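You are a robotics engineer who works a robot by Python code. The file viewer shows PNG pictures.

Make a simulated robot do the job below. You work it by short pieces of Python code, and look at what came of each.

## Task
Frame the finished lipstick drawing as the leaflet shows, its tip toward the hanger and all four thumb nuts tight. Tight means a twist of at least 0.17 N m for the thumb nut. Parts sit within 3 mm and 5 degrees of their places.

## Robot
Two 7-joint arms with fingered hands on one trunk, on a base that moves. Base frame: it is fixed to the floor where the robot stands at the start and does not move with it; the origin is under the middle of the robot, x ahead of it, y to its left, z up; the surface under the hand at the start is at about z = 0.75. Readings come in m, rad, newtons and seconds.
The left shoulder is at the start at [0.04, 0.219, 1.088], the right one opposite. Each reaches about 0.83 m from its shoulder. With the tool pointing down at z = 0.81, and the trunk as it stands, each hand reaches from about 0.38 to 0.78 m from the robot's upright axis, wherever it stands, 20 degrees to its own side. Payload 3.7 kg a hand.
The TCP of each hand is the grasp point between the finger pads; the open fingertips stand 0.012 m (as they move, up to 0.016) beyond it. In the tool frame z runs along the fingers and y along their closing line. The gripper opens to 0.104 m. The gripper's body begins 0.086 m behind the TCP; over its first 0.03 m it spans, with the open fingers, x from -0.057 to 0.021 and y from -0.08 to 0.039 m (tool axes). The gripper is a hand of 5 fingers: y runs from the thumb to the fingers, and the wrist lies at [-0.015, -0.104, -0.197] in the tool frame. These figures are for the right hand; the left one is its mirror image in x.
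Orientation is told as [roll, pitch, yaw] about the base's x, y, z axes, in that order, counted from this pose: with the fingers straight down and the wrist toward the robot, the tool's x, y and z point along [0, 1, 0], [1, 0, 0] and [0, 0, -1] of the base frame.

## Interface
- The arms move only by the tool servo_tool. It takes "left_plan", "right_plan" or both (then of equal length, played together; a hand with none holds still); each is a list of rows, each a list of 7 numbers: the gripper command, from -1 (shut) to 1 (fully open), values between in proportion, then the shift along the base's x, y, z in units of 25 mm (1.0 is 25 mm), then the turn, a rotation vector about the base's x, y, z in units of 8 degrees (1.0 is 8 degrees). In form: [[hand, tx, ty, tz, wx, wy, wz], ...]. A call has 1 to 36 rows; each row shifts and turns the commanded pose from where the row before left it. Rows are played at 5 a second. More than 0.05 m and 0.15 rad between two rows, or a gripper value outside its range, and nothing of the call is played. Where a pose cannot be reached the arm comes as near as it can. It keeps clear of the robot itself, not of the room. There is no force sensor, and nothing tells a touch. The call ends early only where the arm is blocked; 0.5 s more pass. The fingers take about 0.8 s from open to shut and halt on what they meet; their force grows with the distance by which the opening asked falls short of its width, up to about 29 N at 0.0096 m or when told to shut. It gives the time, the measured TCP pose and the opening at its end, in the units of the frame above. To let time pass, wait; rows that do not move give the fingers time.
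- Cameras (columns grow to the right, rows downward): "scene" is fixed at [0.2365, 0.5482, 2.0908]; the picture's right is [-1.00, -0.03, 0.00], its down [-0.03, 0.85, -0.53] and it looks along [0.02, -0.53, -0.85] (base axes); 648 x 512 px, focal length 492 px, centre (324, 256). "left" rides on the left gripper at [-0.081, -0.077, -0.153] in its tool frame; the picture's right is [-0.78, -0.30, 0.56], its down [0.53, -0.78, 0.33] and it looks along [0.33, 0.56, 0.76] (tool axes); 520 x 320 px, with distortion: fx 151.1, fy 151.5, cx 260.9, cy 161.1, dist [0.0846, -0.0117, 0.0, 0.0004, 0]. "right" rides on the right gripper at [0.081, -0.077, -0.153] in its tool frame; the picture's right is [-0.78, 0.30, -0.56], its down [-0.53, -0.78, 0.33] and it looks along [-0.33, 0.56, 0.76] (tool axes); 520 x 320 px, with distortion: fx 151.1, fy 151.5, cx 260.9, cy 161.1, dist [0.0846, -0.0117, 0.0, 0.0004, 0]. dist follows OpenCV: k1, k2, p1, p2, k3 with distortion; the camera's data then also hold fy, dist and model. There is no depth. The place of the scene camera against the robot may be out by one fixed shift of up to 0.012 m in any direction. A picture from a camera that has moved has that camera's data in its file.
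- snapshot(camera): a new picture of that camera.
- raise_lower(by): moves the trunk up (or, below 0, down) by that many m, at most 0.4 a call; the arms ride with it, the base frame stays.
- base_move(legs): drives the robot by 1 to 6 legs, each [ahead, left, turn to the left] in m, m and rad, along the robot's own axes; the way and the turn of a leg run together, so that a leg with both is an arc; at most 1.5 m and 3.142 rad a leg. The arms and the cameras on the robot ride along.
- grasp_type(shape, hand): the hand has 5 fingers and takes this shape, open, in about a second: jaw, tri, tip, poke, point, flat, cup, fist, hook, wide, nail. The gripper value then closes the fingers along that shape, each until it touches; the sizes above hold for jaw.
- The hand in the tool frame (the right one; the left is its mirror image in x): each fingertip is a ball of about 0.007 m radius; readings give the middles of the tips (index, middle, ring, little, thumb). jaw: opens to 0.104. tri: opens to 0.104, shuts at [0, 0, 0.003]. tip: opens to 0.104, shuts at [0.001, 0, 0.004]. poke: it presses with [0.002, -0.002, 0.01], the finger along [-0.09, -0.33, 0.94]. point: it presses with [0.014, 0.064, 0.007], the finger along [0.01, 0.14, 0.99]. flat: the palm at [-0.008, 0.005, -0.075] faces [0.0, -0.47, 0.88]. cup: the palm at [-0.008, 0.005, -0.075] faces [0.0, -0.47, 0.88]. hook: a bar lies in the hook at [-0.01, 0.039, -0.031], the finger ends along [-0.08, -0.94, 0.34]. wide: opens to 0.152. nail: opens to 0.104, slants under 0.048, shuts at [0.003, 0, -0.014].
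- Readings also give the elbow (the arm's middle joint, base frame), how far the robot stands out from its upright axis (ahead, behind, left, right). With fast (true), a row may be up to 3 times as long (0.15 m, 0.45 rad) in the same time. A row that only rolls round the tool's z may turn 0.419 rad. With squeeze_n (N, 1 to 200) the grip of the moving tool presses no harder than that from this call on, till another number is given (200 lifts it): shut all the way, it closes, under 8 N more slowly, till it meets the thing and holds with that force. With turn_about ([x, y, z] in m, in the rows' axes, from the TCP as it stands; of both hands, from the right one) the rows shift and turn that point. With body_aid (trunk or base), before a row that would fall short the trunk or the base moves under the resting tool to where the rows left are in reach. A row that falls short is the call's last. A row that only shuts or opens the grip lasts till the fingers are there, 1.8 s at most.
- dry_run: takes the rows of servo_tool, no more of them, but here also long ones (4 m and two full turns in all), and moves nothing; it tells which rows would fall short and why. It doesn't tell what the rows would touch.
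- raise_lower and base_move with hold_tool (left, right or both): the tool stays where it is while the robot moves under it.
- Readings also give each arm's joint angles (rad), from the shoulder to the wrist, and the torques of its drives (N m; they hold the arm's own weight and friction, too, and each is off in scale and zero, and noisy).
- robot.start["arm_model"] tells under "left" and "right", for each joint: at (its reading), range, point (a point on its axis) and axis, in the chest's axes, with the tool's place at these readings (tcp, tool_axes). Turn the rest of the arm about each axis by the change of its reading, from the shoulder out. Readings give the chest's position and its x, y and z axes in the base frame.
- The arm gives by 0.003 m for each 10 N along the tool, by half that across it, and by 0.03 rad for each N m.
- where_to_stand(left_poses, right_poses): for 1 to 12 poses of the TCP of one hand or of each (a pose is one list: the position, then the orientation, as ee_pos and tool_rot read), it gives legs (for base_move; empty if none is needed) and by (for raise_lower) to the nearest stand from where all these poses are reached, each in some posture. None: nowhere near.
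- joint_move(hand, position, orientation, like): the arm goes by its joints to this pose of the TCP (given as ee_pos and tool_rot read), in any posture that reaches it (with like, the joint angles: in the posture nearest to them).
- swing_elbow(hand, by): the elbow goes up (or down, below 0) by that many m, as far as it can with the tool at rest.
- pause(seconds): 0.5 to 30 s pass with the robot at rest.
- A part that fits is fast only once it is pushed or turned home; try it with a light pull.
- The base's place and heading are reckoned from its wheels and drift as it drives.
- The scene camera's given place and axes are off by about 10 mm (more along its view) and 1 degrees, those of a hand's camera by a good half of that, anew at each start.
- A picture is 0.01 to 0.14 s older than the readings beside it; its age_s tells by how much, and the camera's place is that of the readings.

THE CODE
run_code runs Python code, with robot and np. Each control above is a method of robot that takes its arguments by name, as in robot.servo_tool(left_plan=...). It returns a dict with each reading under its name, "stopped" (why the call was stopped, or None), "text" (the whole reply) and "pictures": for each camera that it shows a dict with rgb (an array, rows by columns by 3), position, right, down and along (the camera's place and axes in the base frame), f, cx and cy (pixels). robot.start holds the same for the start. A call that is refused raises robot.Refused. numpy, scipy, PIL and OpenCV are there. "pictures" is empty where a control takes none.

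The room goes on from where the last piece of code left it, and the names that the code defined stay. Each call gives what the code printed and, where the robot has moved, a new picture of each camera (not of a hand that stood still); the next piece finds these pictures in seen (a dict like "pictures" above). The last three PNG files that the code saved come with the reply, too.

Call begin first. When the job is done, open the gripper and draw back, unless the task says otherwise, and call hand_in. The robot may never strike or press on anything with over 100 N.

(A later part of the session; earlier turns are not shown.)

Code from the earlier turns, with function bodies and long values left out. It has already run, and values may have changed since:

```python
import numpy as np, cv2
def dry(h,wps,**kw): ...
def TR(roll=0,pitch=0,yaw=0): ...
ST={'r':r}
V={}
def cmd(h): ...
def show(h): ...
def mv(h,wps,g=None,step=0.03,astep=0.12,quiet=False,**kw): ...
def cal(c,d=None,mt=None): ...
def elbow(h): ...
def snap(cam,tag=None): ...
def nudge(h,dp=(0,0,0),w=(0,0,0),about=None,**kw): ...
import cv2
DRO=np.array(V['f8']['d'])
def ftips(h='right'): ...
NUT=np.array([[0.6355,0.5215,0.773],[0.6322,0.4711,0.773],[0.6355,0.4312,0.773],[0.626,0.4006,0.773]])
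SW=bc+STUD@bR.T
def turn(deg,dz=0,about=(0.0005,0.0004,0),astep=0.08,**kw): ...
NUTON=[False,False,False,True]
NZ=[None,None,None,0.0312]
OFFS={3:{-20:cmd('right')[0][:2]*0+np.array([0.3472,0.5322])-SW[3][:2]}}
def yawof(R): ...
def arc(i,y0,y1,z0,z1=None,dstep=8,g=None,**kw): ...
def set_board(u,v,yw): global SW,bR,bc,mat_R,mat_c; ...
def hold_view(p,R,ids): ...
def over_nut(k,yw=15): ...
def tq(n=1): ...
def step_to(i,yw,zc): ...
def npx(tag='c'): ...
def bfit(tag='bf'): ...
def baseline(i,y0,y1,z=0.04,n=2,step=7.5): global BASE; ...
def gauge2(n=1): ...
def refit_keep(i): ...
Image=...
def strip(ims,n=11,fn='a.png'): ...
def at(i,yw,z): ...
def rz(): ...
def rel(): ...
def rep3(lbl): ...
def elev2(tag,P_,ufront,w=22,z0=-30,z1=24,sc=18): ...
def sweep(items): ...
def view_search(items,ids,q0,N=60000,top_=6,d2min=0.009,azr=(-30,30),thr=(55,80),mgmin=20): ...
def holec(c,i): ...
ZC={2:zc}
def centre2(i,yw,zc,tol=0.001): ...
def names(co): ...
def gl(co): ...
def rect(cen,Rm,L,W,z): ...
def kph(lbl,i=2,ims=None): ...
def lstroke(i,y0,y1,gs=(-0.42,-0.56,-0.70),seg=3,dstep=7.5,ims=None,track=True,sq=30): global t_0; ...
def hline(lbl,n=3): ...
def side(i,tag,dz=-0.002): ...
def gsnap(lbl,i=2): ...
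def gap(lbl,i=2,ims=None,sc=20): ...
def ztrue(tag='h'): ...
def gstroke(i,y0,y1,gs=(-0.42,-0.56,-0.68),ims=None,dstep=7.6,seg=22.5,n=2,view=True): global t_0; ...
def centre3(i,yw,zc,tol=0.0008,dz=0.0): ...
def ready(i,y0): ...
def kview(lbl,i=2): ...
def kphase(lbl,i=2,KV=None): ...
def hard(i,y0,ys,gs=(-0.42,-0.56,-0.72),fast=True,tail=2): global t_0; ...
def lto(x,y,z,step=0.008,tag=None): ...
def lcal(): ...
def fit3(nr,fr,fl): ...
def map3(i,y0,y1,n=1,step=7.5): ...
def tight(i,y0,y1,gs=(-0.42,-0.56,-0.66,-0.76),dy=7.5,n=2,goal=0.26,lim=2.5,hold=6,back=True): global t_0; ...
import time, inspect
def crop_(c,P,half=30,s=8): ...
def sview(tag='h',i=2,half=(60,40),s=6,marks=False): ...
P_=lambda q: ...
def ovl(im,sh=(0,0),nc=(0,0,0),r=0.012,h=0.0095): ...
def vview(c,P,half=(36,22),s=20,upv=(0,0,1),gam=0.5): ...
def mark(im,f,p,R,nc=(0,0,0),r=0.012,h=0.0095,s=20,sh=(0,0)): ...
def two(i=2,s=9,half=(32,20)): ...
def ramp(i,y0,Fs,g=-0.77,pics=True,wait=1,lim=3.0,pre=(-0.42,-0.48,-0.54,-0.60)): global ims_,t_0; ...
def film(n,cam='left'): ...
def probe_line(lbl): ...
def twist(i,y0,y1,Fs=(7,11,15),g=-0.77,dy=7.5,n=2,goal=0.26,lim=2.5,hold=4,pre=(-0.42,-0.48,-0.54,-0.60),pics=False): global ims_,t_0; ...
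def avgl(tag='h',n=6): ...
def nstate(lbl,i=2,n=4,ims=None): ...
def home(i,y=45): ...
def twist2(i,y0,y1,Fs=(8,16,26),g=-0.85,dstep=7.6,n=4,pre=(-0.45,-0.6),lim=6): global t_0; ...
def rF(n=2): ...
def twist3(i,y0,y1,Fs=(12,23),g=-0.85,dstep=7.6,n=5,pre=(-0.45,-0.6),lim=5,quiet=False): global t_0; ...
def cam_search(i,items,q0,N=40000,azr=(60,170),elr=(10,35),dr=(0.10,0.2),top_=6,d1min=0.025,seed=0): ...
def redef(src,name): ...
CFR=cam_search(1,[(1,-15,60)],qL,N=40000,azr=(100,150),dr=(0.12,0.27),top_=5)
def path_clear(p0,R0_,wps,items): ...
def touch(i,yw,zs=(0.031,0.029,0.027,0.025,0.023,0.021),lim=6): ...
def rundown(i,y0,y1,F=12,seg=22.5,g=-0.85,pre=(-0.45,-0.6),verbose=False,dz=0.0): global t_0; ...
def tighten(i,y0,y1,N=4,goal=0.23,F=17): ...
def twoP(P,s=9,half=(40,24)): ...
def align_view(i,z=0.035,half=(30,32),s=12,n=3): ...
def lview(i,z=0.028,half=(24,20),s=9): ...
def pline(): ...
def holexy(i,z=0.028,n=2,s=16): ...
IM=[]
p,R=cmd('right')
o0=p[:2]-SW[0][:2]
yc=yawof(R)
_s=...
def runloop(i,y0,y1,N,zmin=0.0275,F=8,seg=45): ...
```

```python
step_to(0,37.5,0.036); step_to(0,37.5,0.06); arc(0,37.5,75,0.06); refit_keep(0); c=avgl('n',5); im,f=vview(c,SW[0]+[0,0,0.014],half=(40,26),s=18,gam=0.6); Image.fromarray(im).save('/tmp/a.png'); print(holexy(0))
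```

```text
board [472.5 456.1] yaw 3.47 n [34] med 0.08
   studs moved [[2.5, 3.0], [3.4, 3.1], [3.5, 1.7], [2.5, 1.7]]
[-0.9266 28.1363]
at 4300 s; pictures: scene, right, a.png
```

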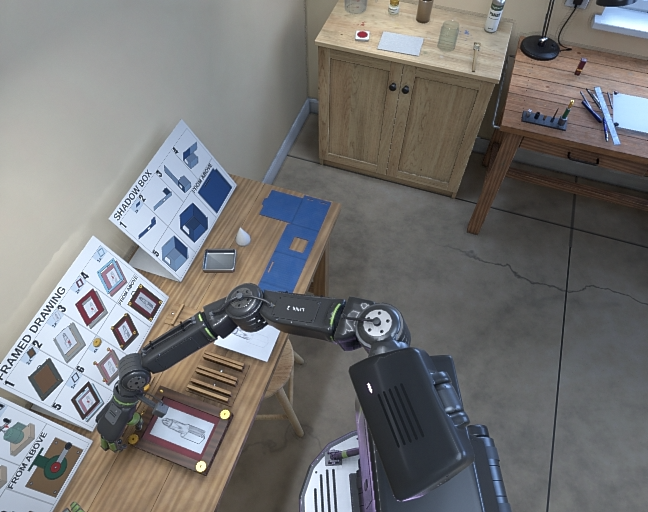

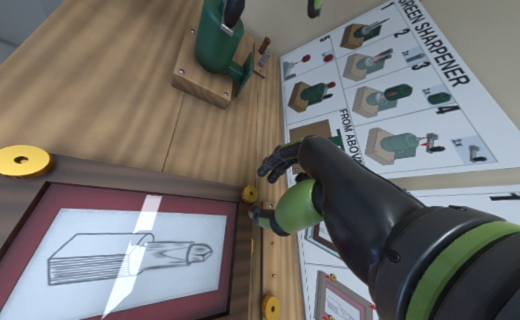

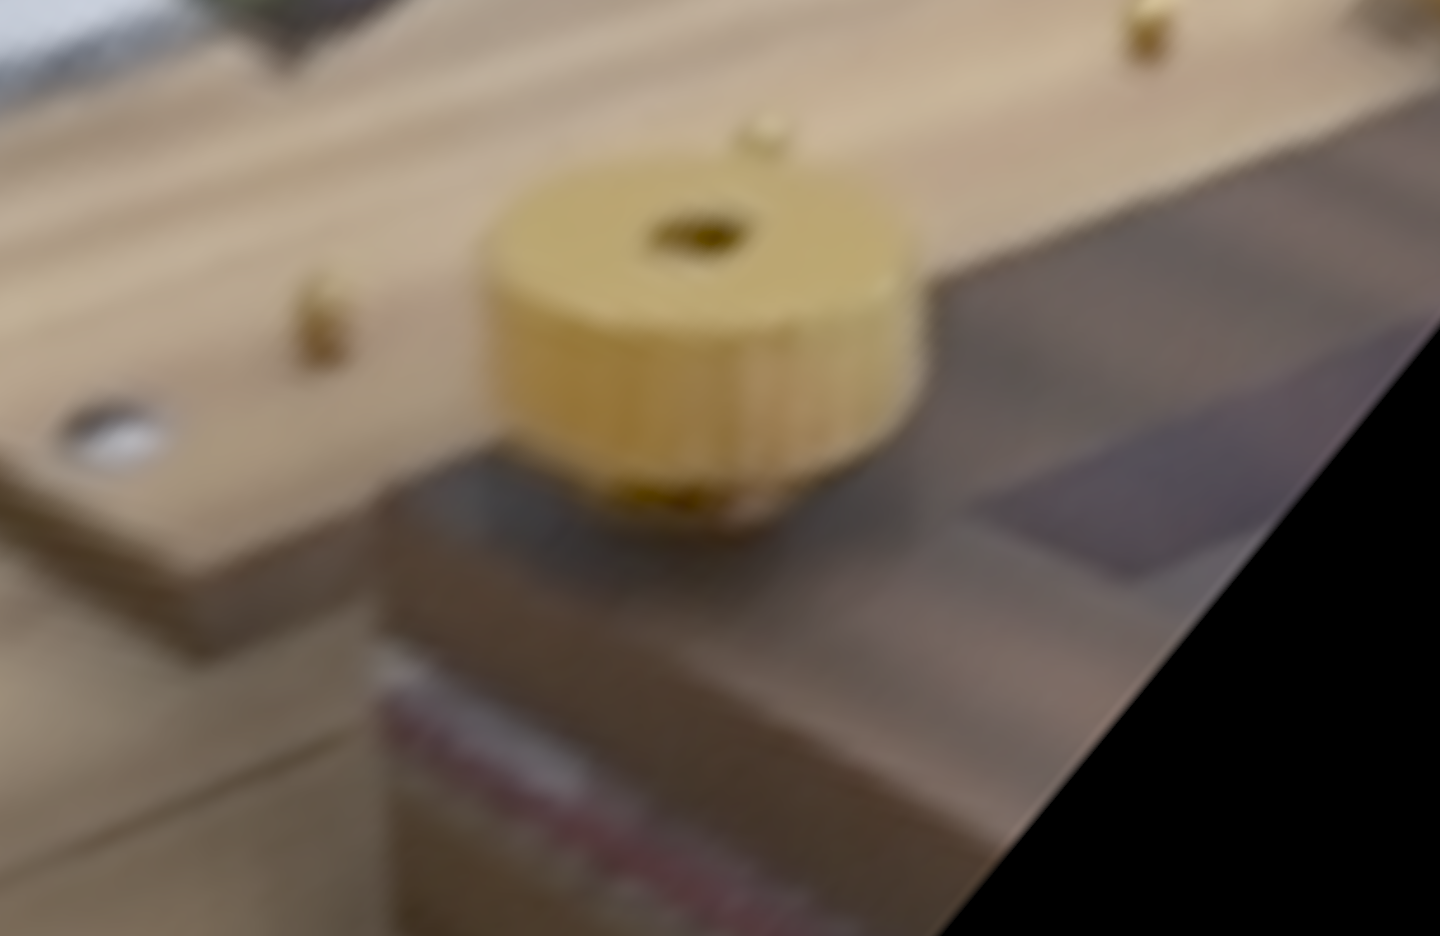

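```python
HT={}
def hset(i,box):
    c=avgl('n',4); P=SW[i]+[0,0,0.014]; im,f=vview(c,P,half=(40,26),s=10,gam=0.6); HT[i]=(P.copy(),im[box[1]:box[3],box[0]:box[2]].astype(np.float32),box,SW[i].copy())
def hrel(i,n=2):
    P,tp,box,sw=HT[i]; keepSW=SW[i].copy(); SW[i]=sw; h=holexy(i,n=n); SW[i]=keepSW; c=cal('nl'); im,f=vview(c,P,half=(40,26),s=10,gam=0.6); r=cv2.matchTemplate(im.astype(np.float32),tp,cv2.TM_CCOEFF_NORMED); y,x=np.unravel_index(r.argmax(),r.shape)
    el=np.arcsin((c['position'][2]-P[2])/np.linalg.norm(c['position']-P)); dy=(y-box[1])/10/np.cos(el)
    return np.array([(x-box[0])/10,dy,h[1]+dy,r.max()])
hset(0,(170,345,370,470)); print(hrel(0))
_s=inspect.getsource(rundown).replace("np.round(holexy(i),2)","np.round(hrel(i),2)").replace("elif w[5]>0.09 and T_[4,0]<-2.0 or w[5]>0.17 or T_[4,0]<-3.2","elif w[5]>0.12 and T_[4,0]<-2.2 or w[5]>0.27 or T_[4,0]<-3.2").replace("Fz %.0f|'","F %s|'").replace("T_[4,1],w[2])","T_[4,1],np.round(w[:3]))"); redef(_s,'rundown')
ZC[0]=0.029; runloop(0,82.5,-7.5,4)
```

```text
[ 0.      0.     28.1367  0.9978]
end hole [ 0.4  -0.11 28.27  0.94] ZC 29.0 shut [1.9 2.4] sp 33 | y38 Mz 0.03 th -2.0 nut 2.8,2.2 sp 31 F [ 2.  1. -4.]| y-8 Mz 0.10 th 0.0 nut 3.2,2.3 sp 32 F [ 2.  1. -4.]|
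end hole [-2.3   0.56 28.17  0.95] ZC 28.8 shut [0.7 1.6] sp 32 | y38 Mz 0.03 th -0.5 nut 1.0,2.1 sp 30 F [-1. -1. -4.]| y-8 Mz -0.00 th -0.5 nut 1.5,1.6 sp 31 F [ 1.  1. -3.]|
end hole [-1.2   0.78 28.01  0.93] ZC 28.6 shut [1.6 1.9] sp 34 | y38 Mz 0.01 th -0.1 nut 3.3,1.1 sp 30 F [-0.  1. -4.]| y-8 Mz 0.02 th -2.3 nut 3.1,0.8 sp 30 F [ 2.  1. -3.]|
end hole [-2.    0.78 28.1   0.91] ZC 28.4 shut [0.2 2.3] sp 32 | y38 Mz -0.08 th -0.5 nut 0.9,1.6 sp 32 F [ 0. -1. -4.]| y-8 Mz 0.02 th -1.0 nut 0.9,1.4 sp 31 F [-0. -0. -3.]|
at 4362 s; pictures: scene, right
```

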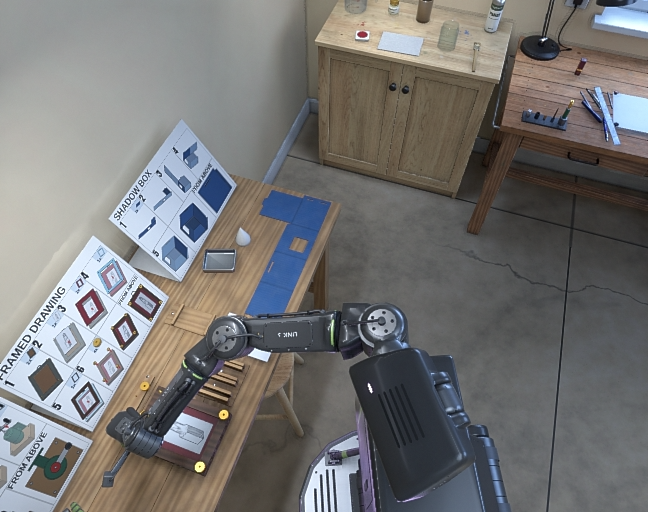

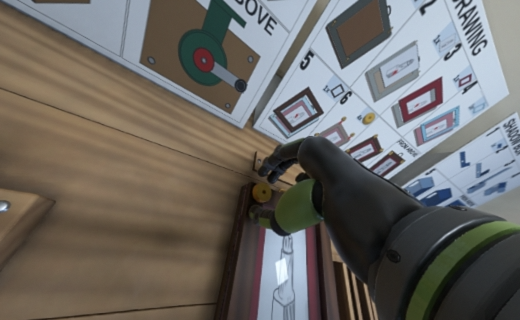

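```python
print(elbow('right'),np.round(ST['r']['right_joint angles'],2),gauge2(2)); w_=runloop(0,82.5,-7.5,5); print(elbow('right'),np.round(ST['r']['right_joint angles'],2),gauge2(2))
```

```text
[0.3464 0.2875 1.1247] [ 1.4   0.17 -2.03  0.93  0.98 -1.07  1.74] [-0.043  -1.4973 -1.6998 -0.026   0.0018  0.0827]
end hole [-2.6   0.56 27.72  0.92] ZC 28.2 shut [1.7 1.5] sp 32 | y38 Mz 0.04 th -1.7 nut 0.7,1.7 sp 31 F [ 1. -1. -2.]| y-8 Mz 0.03 th -0.3 nut 1.1,2.2 sp 32 F [ 2. -2. -2.]|
end hole [-2.7   0.9  27.69  0.9 ] ZC 28.0 shut [2.1 2.1] sp 33 | y38 Mz 0.04 th -0.7 nut 3.8,1.7 sp 32 F [ 1. -0. -2.]| y-8 Mz 0.03 th -0.7 nut 3.8,1.2 sp 32 F [ 3. -0. -3.]|
end hole [-4.5   0.56 27.41  0.9 ] ZC 27.8 shut [1.6 2.4] sp 34 | y38 Mz -0.00 th -1.3 nut 3.8,1.7 sp 33 F [ 1.  0. -4.]| y-8 Mz 0.08 th -1.3 nut 4.4,1.6 sp 33 F [ 2.  1. -2.]|
end hole [-8.6   1.12 27.55  0.88] ZC 27.6 shut [1.6 2. ] sp 31 | y38 Mz 0.02 th 0.7 nut 2.5,2.4 sp 29 F [ 0. -0. -4.]| y-8 Mz 0.11 th 0.7 nut 2.9,2.0 sp 29 F [ 2. -1. -3.]|
end hole [-10.5    1.23  27.57   0.86] ZC 27.5 shut [3.4 2.5] sp 25 | y38 Mz -0.05 th -2.0 nut 6.0,2.0 sp 25 F [ 1. -1. -0.]| y-8 Mz 0.00 th -1.1 nut 5.2,0.0 sp 26 F [-1. -2. -3.]|
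[0.3447 0.2971 1.1259] [ 1.4   0.13 -2.05  0.87  1.01 -1.05  1.72] [-0.1079 -2.0844 -2.2431 -0.0218  0.0013  0.0093]
at 4442 s; pictures: scene, right
```

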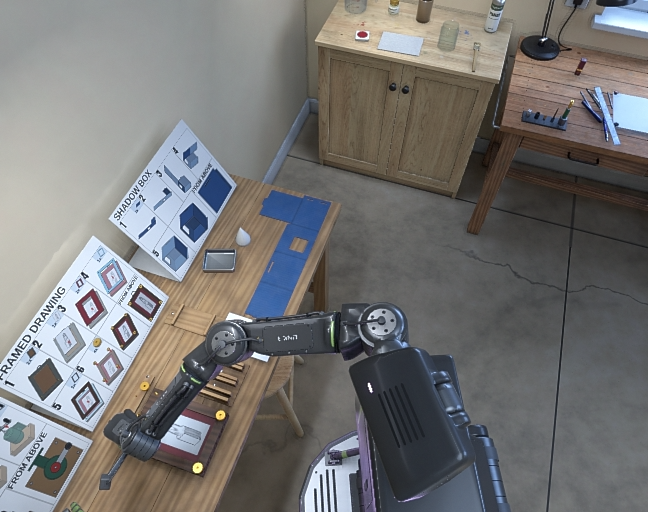

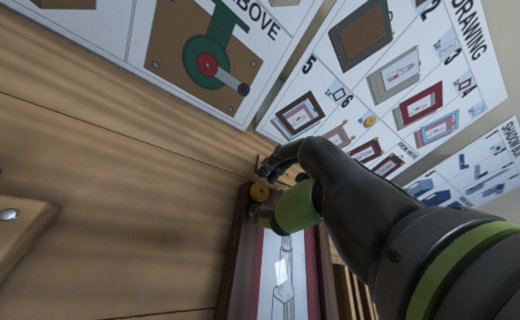

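```python
step_to(0,-7.5,0.034); step_to(0,-7.5,0.06); arc(0,-7.5,75,0.06); old_=SW.copy(); refit_keep(0); bfit(); c=avgl('n',5); im,f=vview(c,SW[0]+[0,0,0.014],half=(40,26),s=18,gam=0.6); Image.fromarray(im).save('/tmp/a.png'); print(holexy(0),OFFS[0][45.0],c['position'])
```

```text
board [480.2 464.6] yaw 4.97 n [34] med 0.13
   studs moved [[5.8, 10.8], [9.3, 11.1], [9.7, 6.1], [6.1, 5.8]]
   board [480.2 464.6] yaw 4.96 n [34] med 0.12
   studs moved [[0.0, -0.0], [-0.0, -0.0], [-0.0, 0.0], [0.0, 0.0]]
[-0.8276 26.5721] [-0.0024 -0.0053] [0.3509 0.6906 0.9155]
at 4446 s; pictures: scene, right, a.png
```

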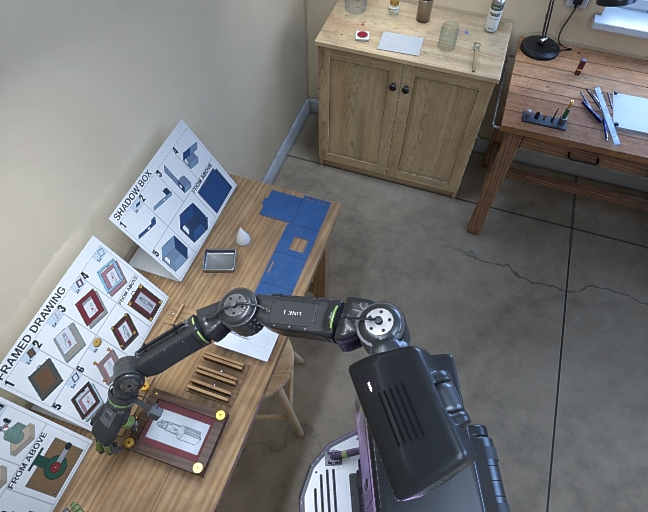

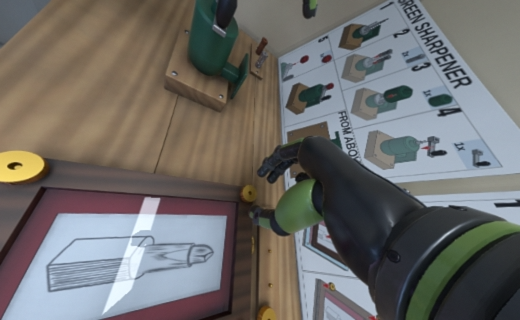

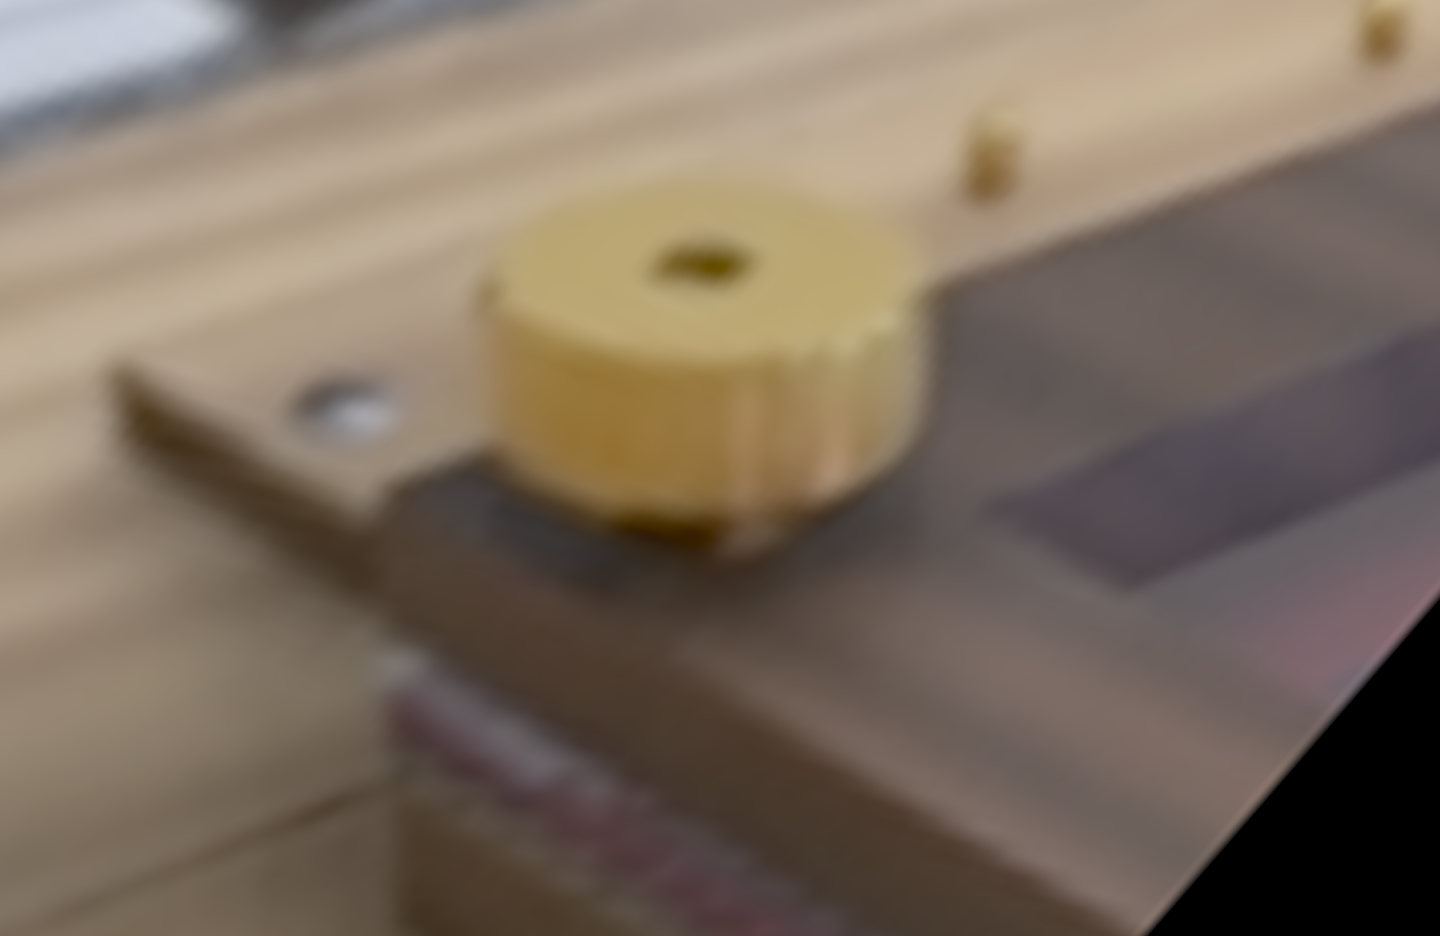

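```python
hset(0,(170,345,370,470)); step_to(0,75,0.05); step_to(0,75,0.042); baseline(0,82.5,-7.5,z=0.042,n=1); arc(0,-7.5,90,0.042); step_to(0,82.5,0.042); centre3(0,82.5,0.042,0.002,0.0145); step_to(0,82.5,0.034); ZC[0]=0.028; map3(0,82.5,-7.5,2); touch(0,-7.5,zs=(0.029,0.027,0.025,0.023),lim=3)
for y_ in OFFS[0]: OFFS[0][y_]=OFFS[0][y_]+np.array([-0.002,-0.001])*(82.5-y_)/90
```

```text
baseline sd [0.385 0.454 0.28  0.351 0.059 0.073 0.053]
e [[1.0, 0.7, -0.5, -0.1, 0.2, -0.8, 0.1, -1.0, -0.1, -0.2, 0.4, -0.3, -0.7], [0.1, 0.1, 0.4, 0.7, -0.5, 0.8, 0.4, 0.7, 0.9, 1.4, -0.2, -0.1, -0.5]] read [28.1, 27.8, 27.5, 28.7, 27.9, 27.8, 28.1, 27.8, 27.6, 28.1, 27.2, 27.4, 26.9]
e [[0.3, 1.1, 0.3, 0.4, 1.1, 1.4, 1.7, 1.1, 0.7, 0.3, -0.8, -0.0, -0.2], [-0.8, 1.1, -0.0, -0.1, 0.4, 0.0, -0.3, -0.4, -0.9, 0.4, 0.1, 0.3, 0.4]] read [28.3, 26.1, 27.0, 28.1, 28.1, 28.1, 28.4, 27.3, 27.4, 27.4, 27.4, 27.8, 28.0]
{82.5: [-2.6, -1.9], 75.0: [-2.6, -1.9], 67.5: [-3.0, -1.7], 60.0: [-2.6, -2.4], 52.5: [-2.9, -2.6], 45.0: [-2.1, -3.0], 37.5: [-2.7, -2.7], 30.0: [-2.3, -2.8], 22.5: [-3.0, -2.2], 15.0: [-3.0, -2.6], 7.5: [-3.3, -2.5], 0.0: [-3.9, -3.3], -7.5: [-4.1, -3.2]}
   cmd 29.0 read 29.4 F [0.3 0.1 0.1] tipz [4.5 3.9 3. ]
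   cmd 27.0 read 27.6 F [0.5 1.  1.5] tipz [4.5 3.9 3. ]
   cmd 25.0 read 27.1 F [0.6 1.2 4.4] tipz [4.5 3.9 3. ]
at 4501 s; pictures: scene, right
```

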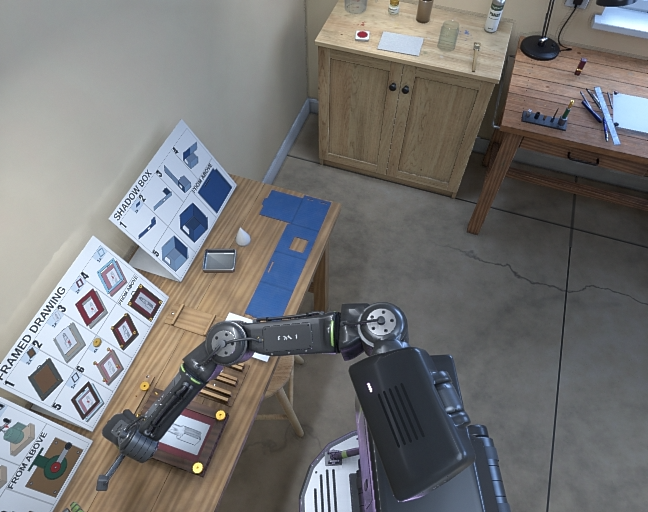

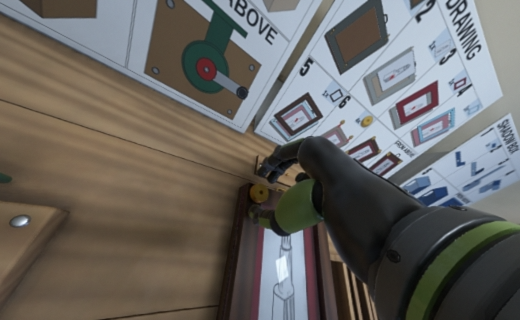

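```python
ZC[0]=0.029; w_=runloop(0,82.5,-7.5,7,zmin=0.0288,F=9,seg=30)
```

```text
end hole [ 0.    0.11 26.61  0.97] ZC 29.0 shut [1.3 1.6] sp 32 | y52 Mz 0.09 th -1.6 nut 0.9,2.5 sp 31 F [ 2. -3. -1.]| y22 Mz 0.04 th -0.1 nut 1.8,2.3 sp 32 F [-1. -1. -1.]| y-8 Mz 0.13 th -0.1 nut 2.5,1.9 sp 32 F [-1. -2.  1.]|
end hole [ 1.    0.9  32.32  0.95] ZC 28.8 shut [1.1 2.2] sp 33 | y52 Mz -0.04 th -0.8 nut 1.3,3.0 sp 32 F [-0. -2. -3.]| y22 Mz 0.05 th 1.6 nut 2.7,3.2 sp 32 F [-1. -1. -1.]| y-8 Mz 0.15 th 1.6 nut 3.2,3.5 sp 32 F [-1. -2.  2.]|
end hole [ 2.1   0.11 26.47  0.88] ZC 28.8 shut [0.4 2. ] sp 31 | y52 Mz 0.05 th -0.4 nut 0.7,2.5 sp 31 F [-1. -1. -1.]| y22 Mz -0.01 th -0.4 nut 1.8,1.9 sp 31 F [-1. -2. -4.]| y-8 Mz 0.07 th -0.4 nut 2.8,1.5 sp 32 F [-1. -2. -1.]|
end hole [ 3.1   1.91 32.89  0.88] ZC 28.8 shut [1. 2.] sp 31 | y52 Mz 0.07 th -0.7 nut 1.3,2.0 sp 31 F [-1. -2. -2.]| y22 Mz 0.04 th 0.2 nut 1.5,2.4 sp 31 F [ 1. -2. -1.]| y-8 Mz 0.06 th 0.2 nut 2.5,2.0 sp 31 F [-2. -2. -2.]|
end hole [ 6.3   2.24 34.03  0.86] ZC 28.8 shut [1.8 1.8] sp 32 | y52 Mz 0.07 th -1.3 nut 1.3,2.4 sp 32 F [-0. -2. -3.]| y22 Mz 0.10 th 0.1 nut 1.2,2.8 sp 31 F [ 0. -1.  2.]| y-8 Mz 0.17 th 1.5 nut 2.0,3.4 sp 30 F [-2. -3. -1.]|
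end hole [ 6.7   1.68 33.11  0.89] ZC 28.8 shut [1.7 1.9] sp 32 | y52 Mz 0.10 th -2.0 nut 2.9,2.1 sp 31 F [1. 0. 1.]| y22 Mz 0.09 th -1.9 nut 4.3,2.6 sp 31 F [ 1. -2. -3.]| y-8 Mz 0.08 th -1.6 nut 5.0,2.6 sp 32 F [-0. -1.  1.]|
drift hole [ 6.7   3.37 34.62  0.86] ZC 28.8 shut [0.9 1.7] sp 33 | y52 Mz 0.17 th -2.1 nut -0.1,2.7 sp 29 F [-1. -0. -1.]| y22 Mz 0.11 th 4.1 nut -6.7,5.5 sp 20 F [-2. -3. -1.]|
at 4614 s; pictures: scene, right
```

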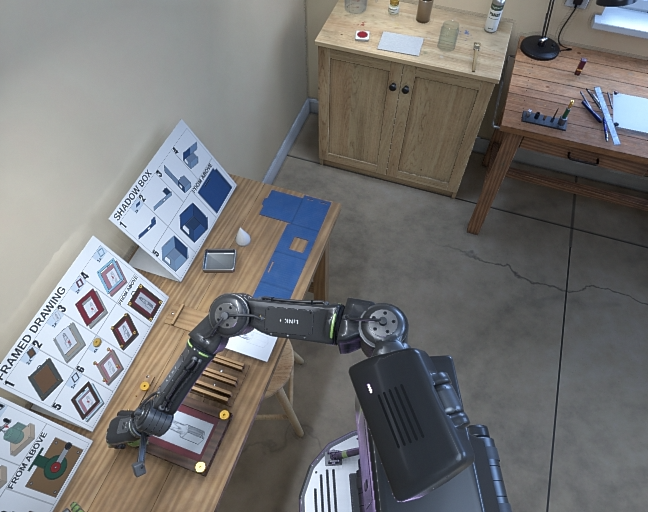

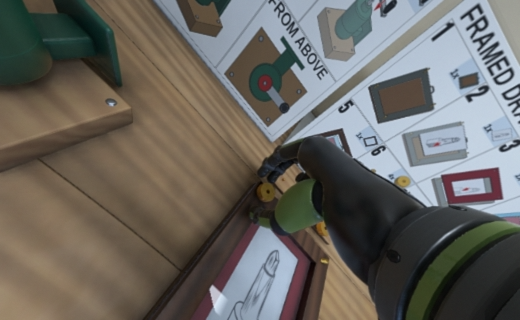

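```python
nudge('right',(0,0,0.03),step=0.006); step_to(0,22.5,0.06); arc(0,22.5,75,0.06); refit_keep(0); refit_keep(0); c=avgl('n',5); im,f=vview(c,SW[0]+[0,0,0.014],half=(40,26),s=18,gam=0.6); Image.fromarray(im).save('/tmp/a.png'); print(holexy(0),OFFS[0][45.0])
```

```text
board [473.6 457.9] yaw 3.60 n [31] med 0.13
   studs moved [[-4.9, -8.8], [-8.1, -9.1], [-8.4, -4.6], [-5.2, -4.3]]
   board [473.6 457.9] yaw 3.61 n [31] med 0.14
   studs moved [[-0.0, 0.0], [0.0, 0.0], [0.0, -0.0], [-0.0, -0.0]]
[-0.6761 26.3128] [-0.0081  0.0021]
at 4618 s; pictures: scene, right, a.png
```

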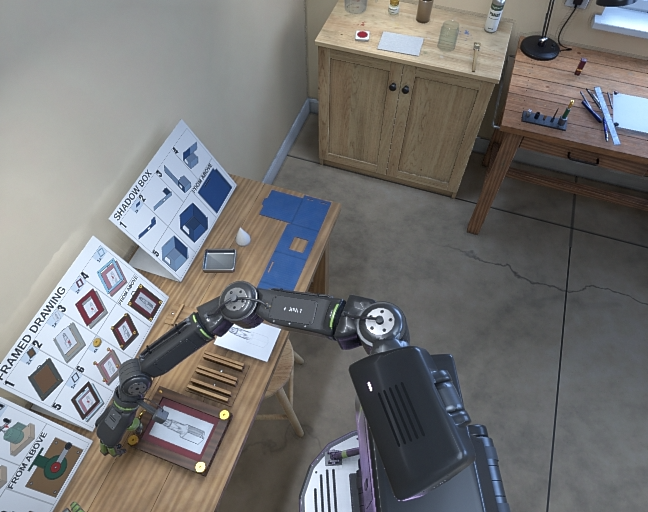

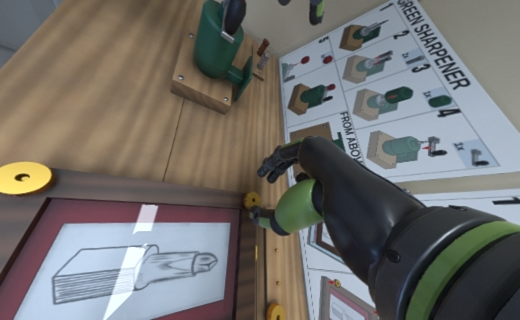

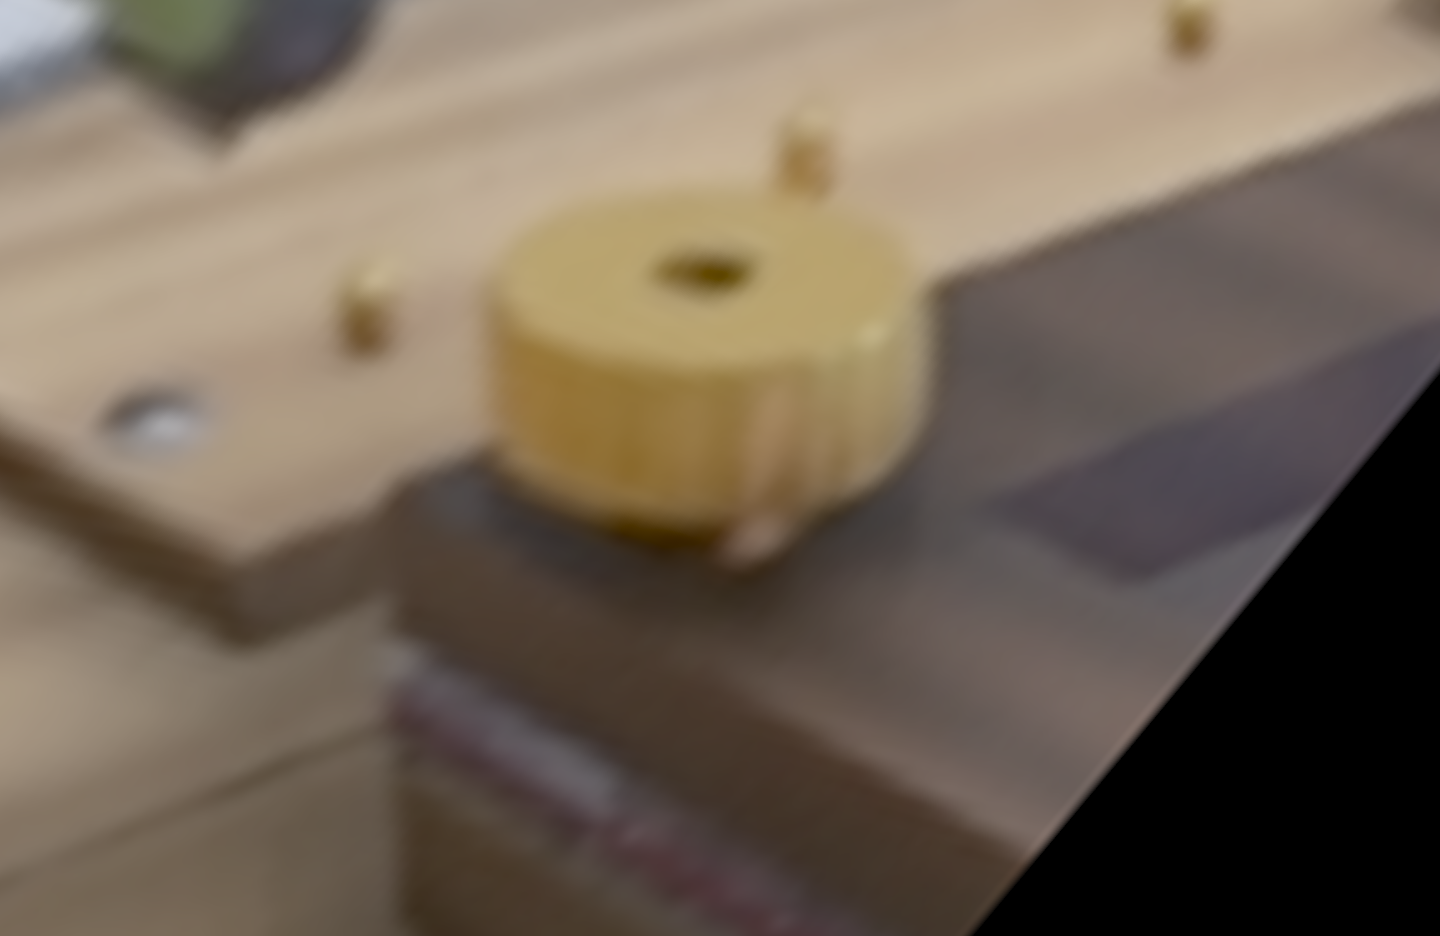

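```python
OFFS[0]={float(y_):np.array([-0.0026,-0.003]) for y_ in np.arange(45,-0.1,-7.5)}; ZC[0]=0.0288
mv('right',[at(0,75,0.06)],step=0.008,quiet=True); arc(0,75,45,0.06); ready(0,45); step_to(0,45,0.035); step_to(0,45,0.042); baseline(0,45,0,z=0.042,n=2); arc(0,0,52.5,0.042); step_to(0,45,0.042); step_to(0,45,0.034); map3(0,45,0,2)
MM=[]
for k in range(3):
    r_=twist3(0,45,7.5,Fs=(9,17),n=1); MM+=r_[1]
    if r_[0] in ('lost','drift') or (r_[1] and r_[1][0]>0.26): break
print(np.round(MM,2))
```

```text
baseline sd [0.379 0.462 0.36  0.293 0.055 0.071 0.042]
e [[0.5, 0.0, -0.4, -0.4, 0.5, -0.6, -0.3], [-0.1, 0.8, 0.5, 0.6, 0.1, 0.7, 1.1]] read [28.2, 28.3, 28.4, 28.8, 27.4, 28.1, 28.2]
e [[-0.5, -0.2, 0.9, -0.3, -0.1, 0.2, -0.4], [-0.5, 0.0, 0.1, 1.1, 0.1, 0.3, 0.1]] read [28.0, 27.8, 28.1, 28.1, 27.7, 27.4, 27.1]
{45.0: [-3.6, -3.3], 37.5: [-3.6, -3.2], 30.0: [-3.8, -2.6], 22.5: [-3.7, -2.9], 15.0: [-3.9, -2.8], 7.5: [-3.9, -2.9], 0.0: [-4.2, -2.6]}
    shut  t 3.5 nut [1.  2.2] span 31.3 open 17.7 read 28.1 ye -1.15 Mz 0.04 F [0.  3.2 1.2] tips [[8.3, 14.9, 3.4], [-0.8, -16.4, 2.5]]
   mid [-9.3 15.4]    end   t 5.4 nut [-1.5  2.5] span 27.5 open 17.1 read 28.3 ye -1.01 Mz 0.17 F [-0.4  1.  -0. ] tips [[9.1, 12.6, 2.5], [-1.8, -14.9, 2.5]]
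   end [0.17] mean 0.167
    shut  t 3.4 nut [1.1 2.9] span 29.8 open 18.1 read 27.8 ye -1.21 Mz 0.10 F [-0.1  1.7 -1.3] tips [[9.0, 15.1, 2.6], [-0.1, -14.7, 1.8]]
   mid [-8.7 17. ]    end   t 5.6 nut [-0.3  3.2] span 30.0 open 17.5 read 28.1 ye -0.72 Mz 0.12 F [-0.4  2.4  1.5] tips [[8.5, 14.2, 3.1], [-1.1, -15.8, 1.7]]
   end [0.12] mean 0.122
    shut  t 3.9 nut [1.7 2.9] span 29.4 open 16.5 read 28.4 ye -0.98 Mz 0.16 F [-0.4  1.1 -1.9] tips [[9.1, 14.8, 3.5], [0.6, -14.6, 2.7]]
   mid [-9.  14.2]    end   t 5.4 nut [2.3 2.7] span 28.3 open 15.1 read 27.6 ye -0.90 Mz 0.27 F [ 1.1  0.1 -1.3] tips [[9.1, 14.8, 3.5], [-5.5, -13.5, 1.7]]
   end [0.27] mean 0.273
[0.17 0.12 0.27]
at 4700 s; pictures: scene, right
```

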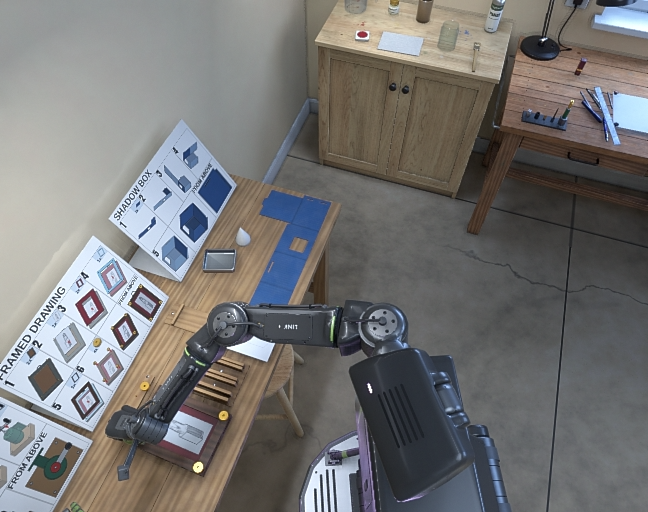

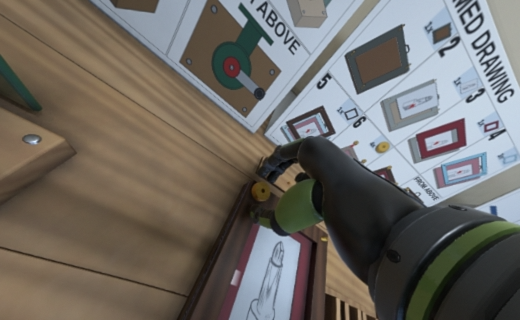

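```python
MM=[]
for k in range(3):
    r_=twist3(0,45,7.5 if k==0 else 3.75,Fs=(10,18),n=1); MM+=r_[1]
    if r_[0] in ('lost','drift') or (r_[1] and r_[1][0]>0.26): break
print(np.round(MM,2)); print(gauge2(4))
```

```text
shut  t 4.9 nut [1.1 1.6] span 28.4 open 15.4 read 27.2 ye -1.15 Mz 0.06 F [-1.4  2.7 -0.3] tips [[8.8, 12.7, 4.0], [-0.1, -15.7, 2.8]]
   mid [-9.  15.8]    end   t 6.4 nut [-2.1  1.5] span 26.1 open 14.1 read 27.8 ye -1.07 Mz 0.28 F [ 1.9 -1.6 -1. ] tips [[9.3, 11.0, 2.9], [-6.6, -15.1, 2.0]]
   end [0.28] mean 0.283
[0.28]
[-0.0307  0.3903  0.5736 -0.0019 -0.0007 -0.0144]
at 4714 s; pictures: scene
```

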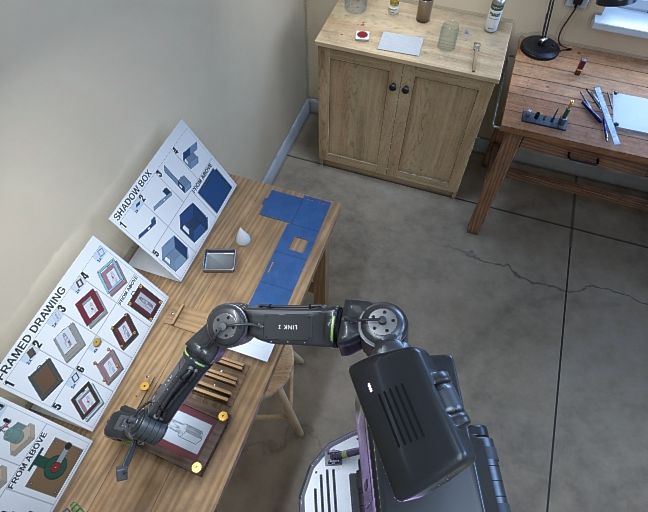

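```python
nudge('right',(0,0,0.045),step=0.01); mv('right',[(np.array([0.53,0.33,0.86]),TR(0,0,45))],step=0.02,astep=0.1,quiet=True); bfit(); print(SW)
PFR=(CFR[1][0]+np.r_[(SW[1]-[0.5655,0.3954,0.7661])[:2],0.004],CFR[1][1]); pl_,Rl_=cmd('left'); wl_=[(PFR[0]+[0,0.02,0.06],PFR[1]),PFR]
print(dry('left',wl_)[:80],path_clear(pl_,Rl_,wl_,[(1,-7.5,90)]),hold_view(PFR[0],PFR[1],[1]))
snap('right','k'); V['k']['d']=DRO.copy(); im,f=vview(cal('k'),NUT[3]+[-0.01,0,-0.01],half=(60,45),s=10,gam=0.7); Image.fromarray(im).save('/tmp/a.png')
```

```text
board [477.5 457.5] yaw 0.80 n [46] med 0.21
   studs moved [[7.4, -5.0], [0.8, -5.2], [0.5, 4.1], [7.1, 4.4]]
[[0.5723 0.5263 0.7661]
 [0.5742 0.3913 0.7661]
 [0.3828 0.3887 0.7661]
 [0.3809 0.5237 0.7661]]
every row is in reach
left fingertips at the last pose, as now bent (base frame) [0.035 0.025] (np.float64(56.10054948185069), array([1.3476]))
at 4719 s; pictures: scene, right, a.png
```

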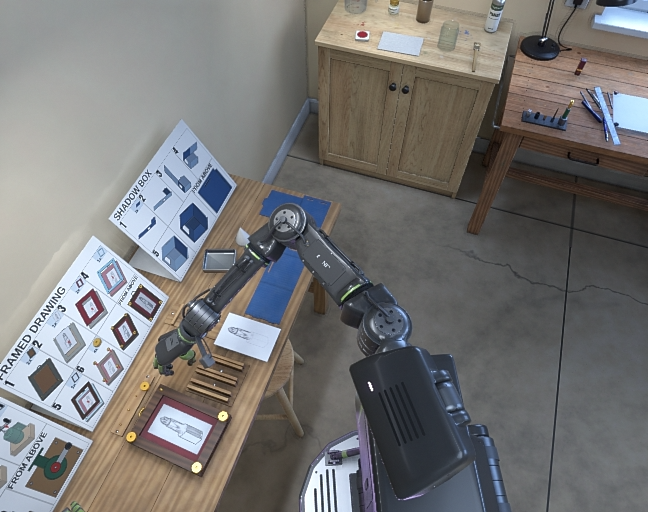

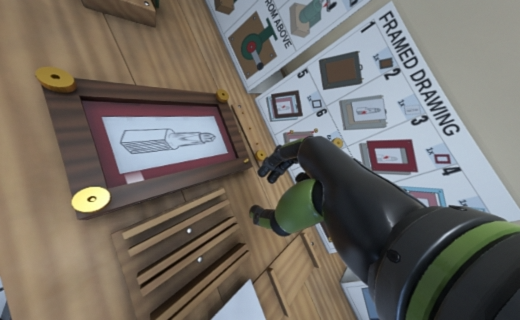

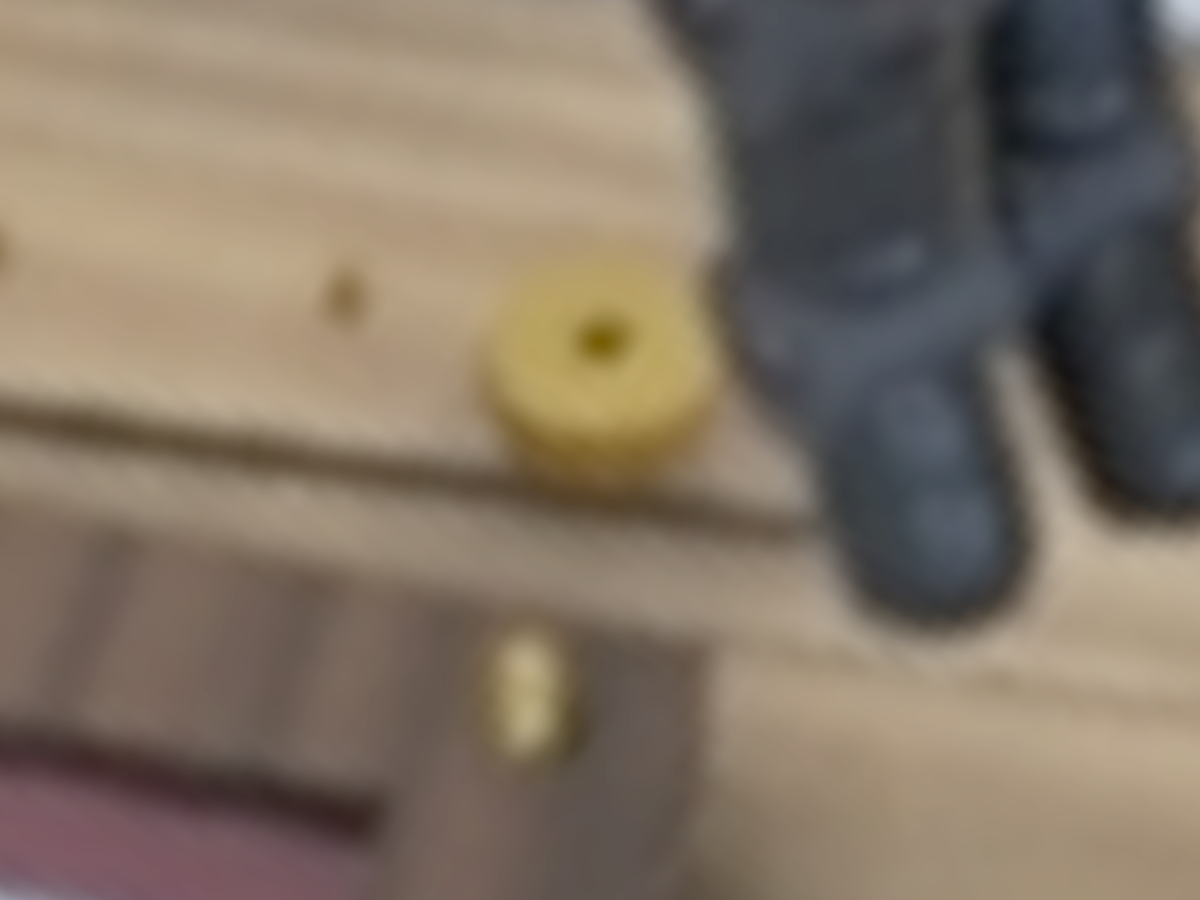

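```python
OFFS[3]={float(y_):np.array([0.0002,-0.0045]) for y_ in np.arange(45,-0.1,-7.5)}
mv('right',[at(3,15,0.08),at(3,0,0.06)],step=0.02,astep=0.1,quiet=True); ZC[3]=0.029; print(ready(3,0)); ZC[3]=0.0275; T0_=tq(2)
for k in range(3):
    nudge('right',(-0.011,0.001,0),step=0.002); print(np.round(rF(1),1),np.round(npx()[0],1),round(rz()*1000,1))
nudge('right',(0.007,0,0),step=0.004); nudge('right',(0,0,0.05),step=0.01); mv('right',[(np.array([0.46,0.30,0.87]),TR(0,0,30))],step=0.02,astep=0.1,quiet=True)
set_board(0.4775-0.018,0.4575+0.005,np.radians(3.8)); bfit(); bfit(); print(SW)
```

```text
[0.4634 1.5379]
[-1.6 -0.2  0.7] [ 1.7 10.2] 28.7
[-6.1  1.2 -1. ] [ 0.9 11. ] 28.4
[-4.5  1.4 -2.2] [-0.9 11.1] 27.7
   board [463.4 464.3] yaw 5.05 n [46] med 0.21
   studs moved [[2.3, 3.7], [5.2, 3.9], [5.5, -0.2], [2.6, -0.4]]
   board [463.4 464.3] yaw 5.04 n [46] med 0.21
   studs moved [[-0.0, -0.0], [-0.0, -0.0], [-0.0, 0.0], [-0.0, 0.0]]
[[0.5528 0.5399 0.7661]
 [0.5646 0.4054 0.7661]
 [0.374  0.3886 0.7661]
 [0.3621 0.5231 0.7661]]
at 4739 s; pictures: scene, right
```

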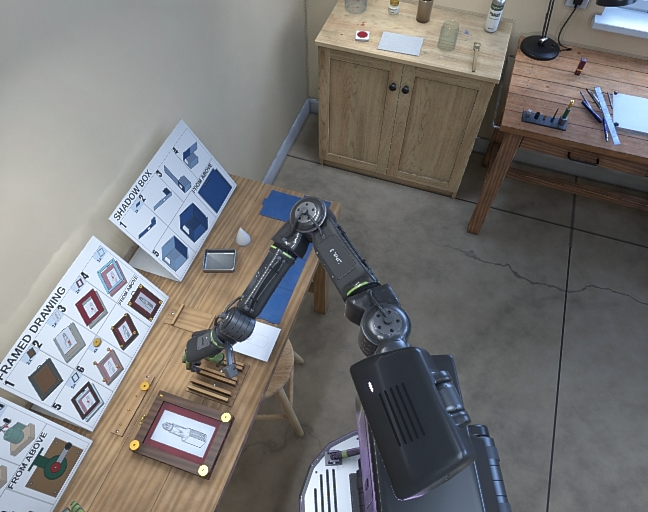

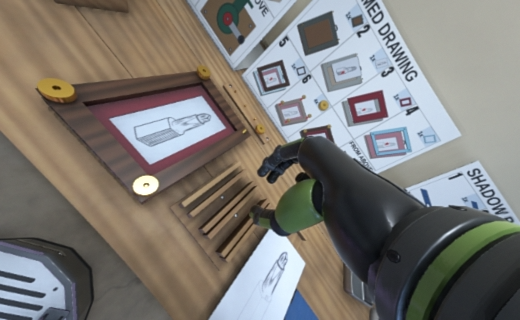

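```python
PFR=(CFR[1][0]+np.r_[(SW[1]-[0.5655,0.3954,0.7661])[:2],0.005],CFR[1][1]); pl_,Rl_=cmd('left'); wl_=[(PFR[0]+[0,0.02,0.06],PFR[1]),PFR]
r=dry('left',wl_); pc_=path_clear(pl_,Rl_,wl_,[(1,-7.5,90)]); print(r[:30],pc_,hold_view(PFR[0],PFR[1],[1])); assert 'every row' in r and pc_.min()>0.018
mv('left',wl_,step=0.015,astep=0.1,quiet=True); show('left'); print(elbow('left'))
_s=inspect.getsource(over_nut).replace('g=-0.2','g=-0.3').replace("nudge('right',(0,0,-0.0115),step=0.004)","nudge('right',(0,0,-0.006),step=0.004)"); redef(_s,'over_nut')
over_nut(3,yw=26); Image.fromarray(twoP(NUT[3])).save('/tmp/b.png'); print(npx())
```

```text
every row is in reach
left fin [0.035 0.025] (np.float64(54.717941965312775), array([1.3535]))
left p [0.5483 0.5902 0.8795] rpy [ 43.3 -51.5 -42.8] err [-1.2 -1.4 -0.6  0.  -0.2  0.2] open 0.0002 q [ 0.6  -0.02 -0.64  1.   -0.17  0.2   0.06] t 4741.9
[0.0374 0.6372 0.9295]
   nut [0.6246 0.4008 0.7735] e [ 2.  -1.6] dk 41 tool z 0.7988
   nut [0.6244 0.4008 0.7735] e [-1.2 -2. ] dk 37 tool z 0.7885
   in tool [0.7 0.7 4. ] 32.5
right p [0.626  0.3992 0.7768] rpy [-0.1  0.2 25.1] err [ 0.2  2.2 -1.9 -0.1  0.1 -0.9] open 0.0362 q [ 1.37  0.61 -1.98  1.06  1.09 -0.52  0.94] t 4747.0
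(array([ 4.0073, -1.6805]), np.int32(279))
at 4747 s; pictures: scene, right, left, a.png, b.png
```

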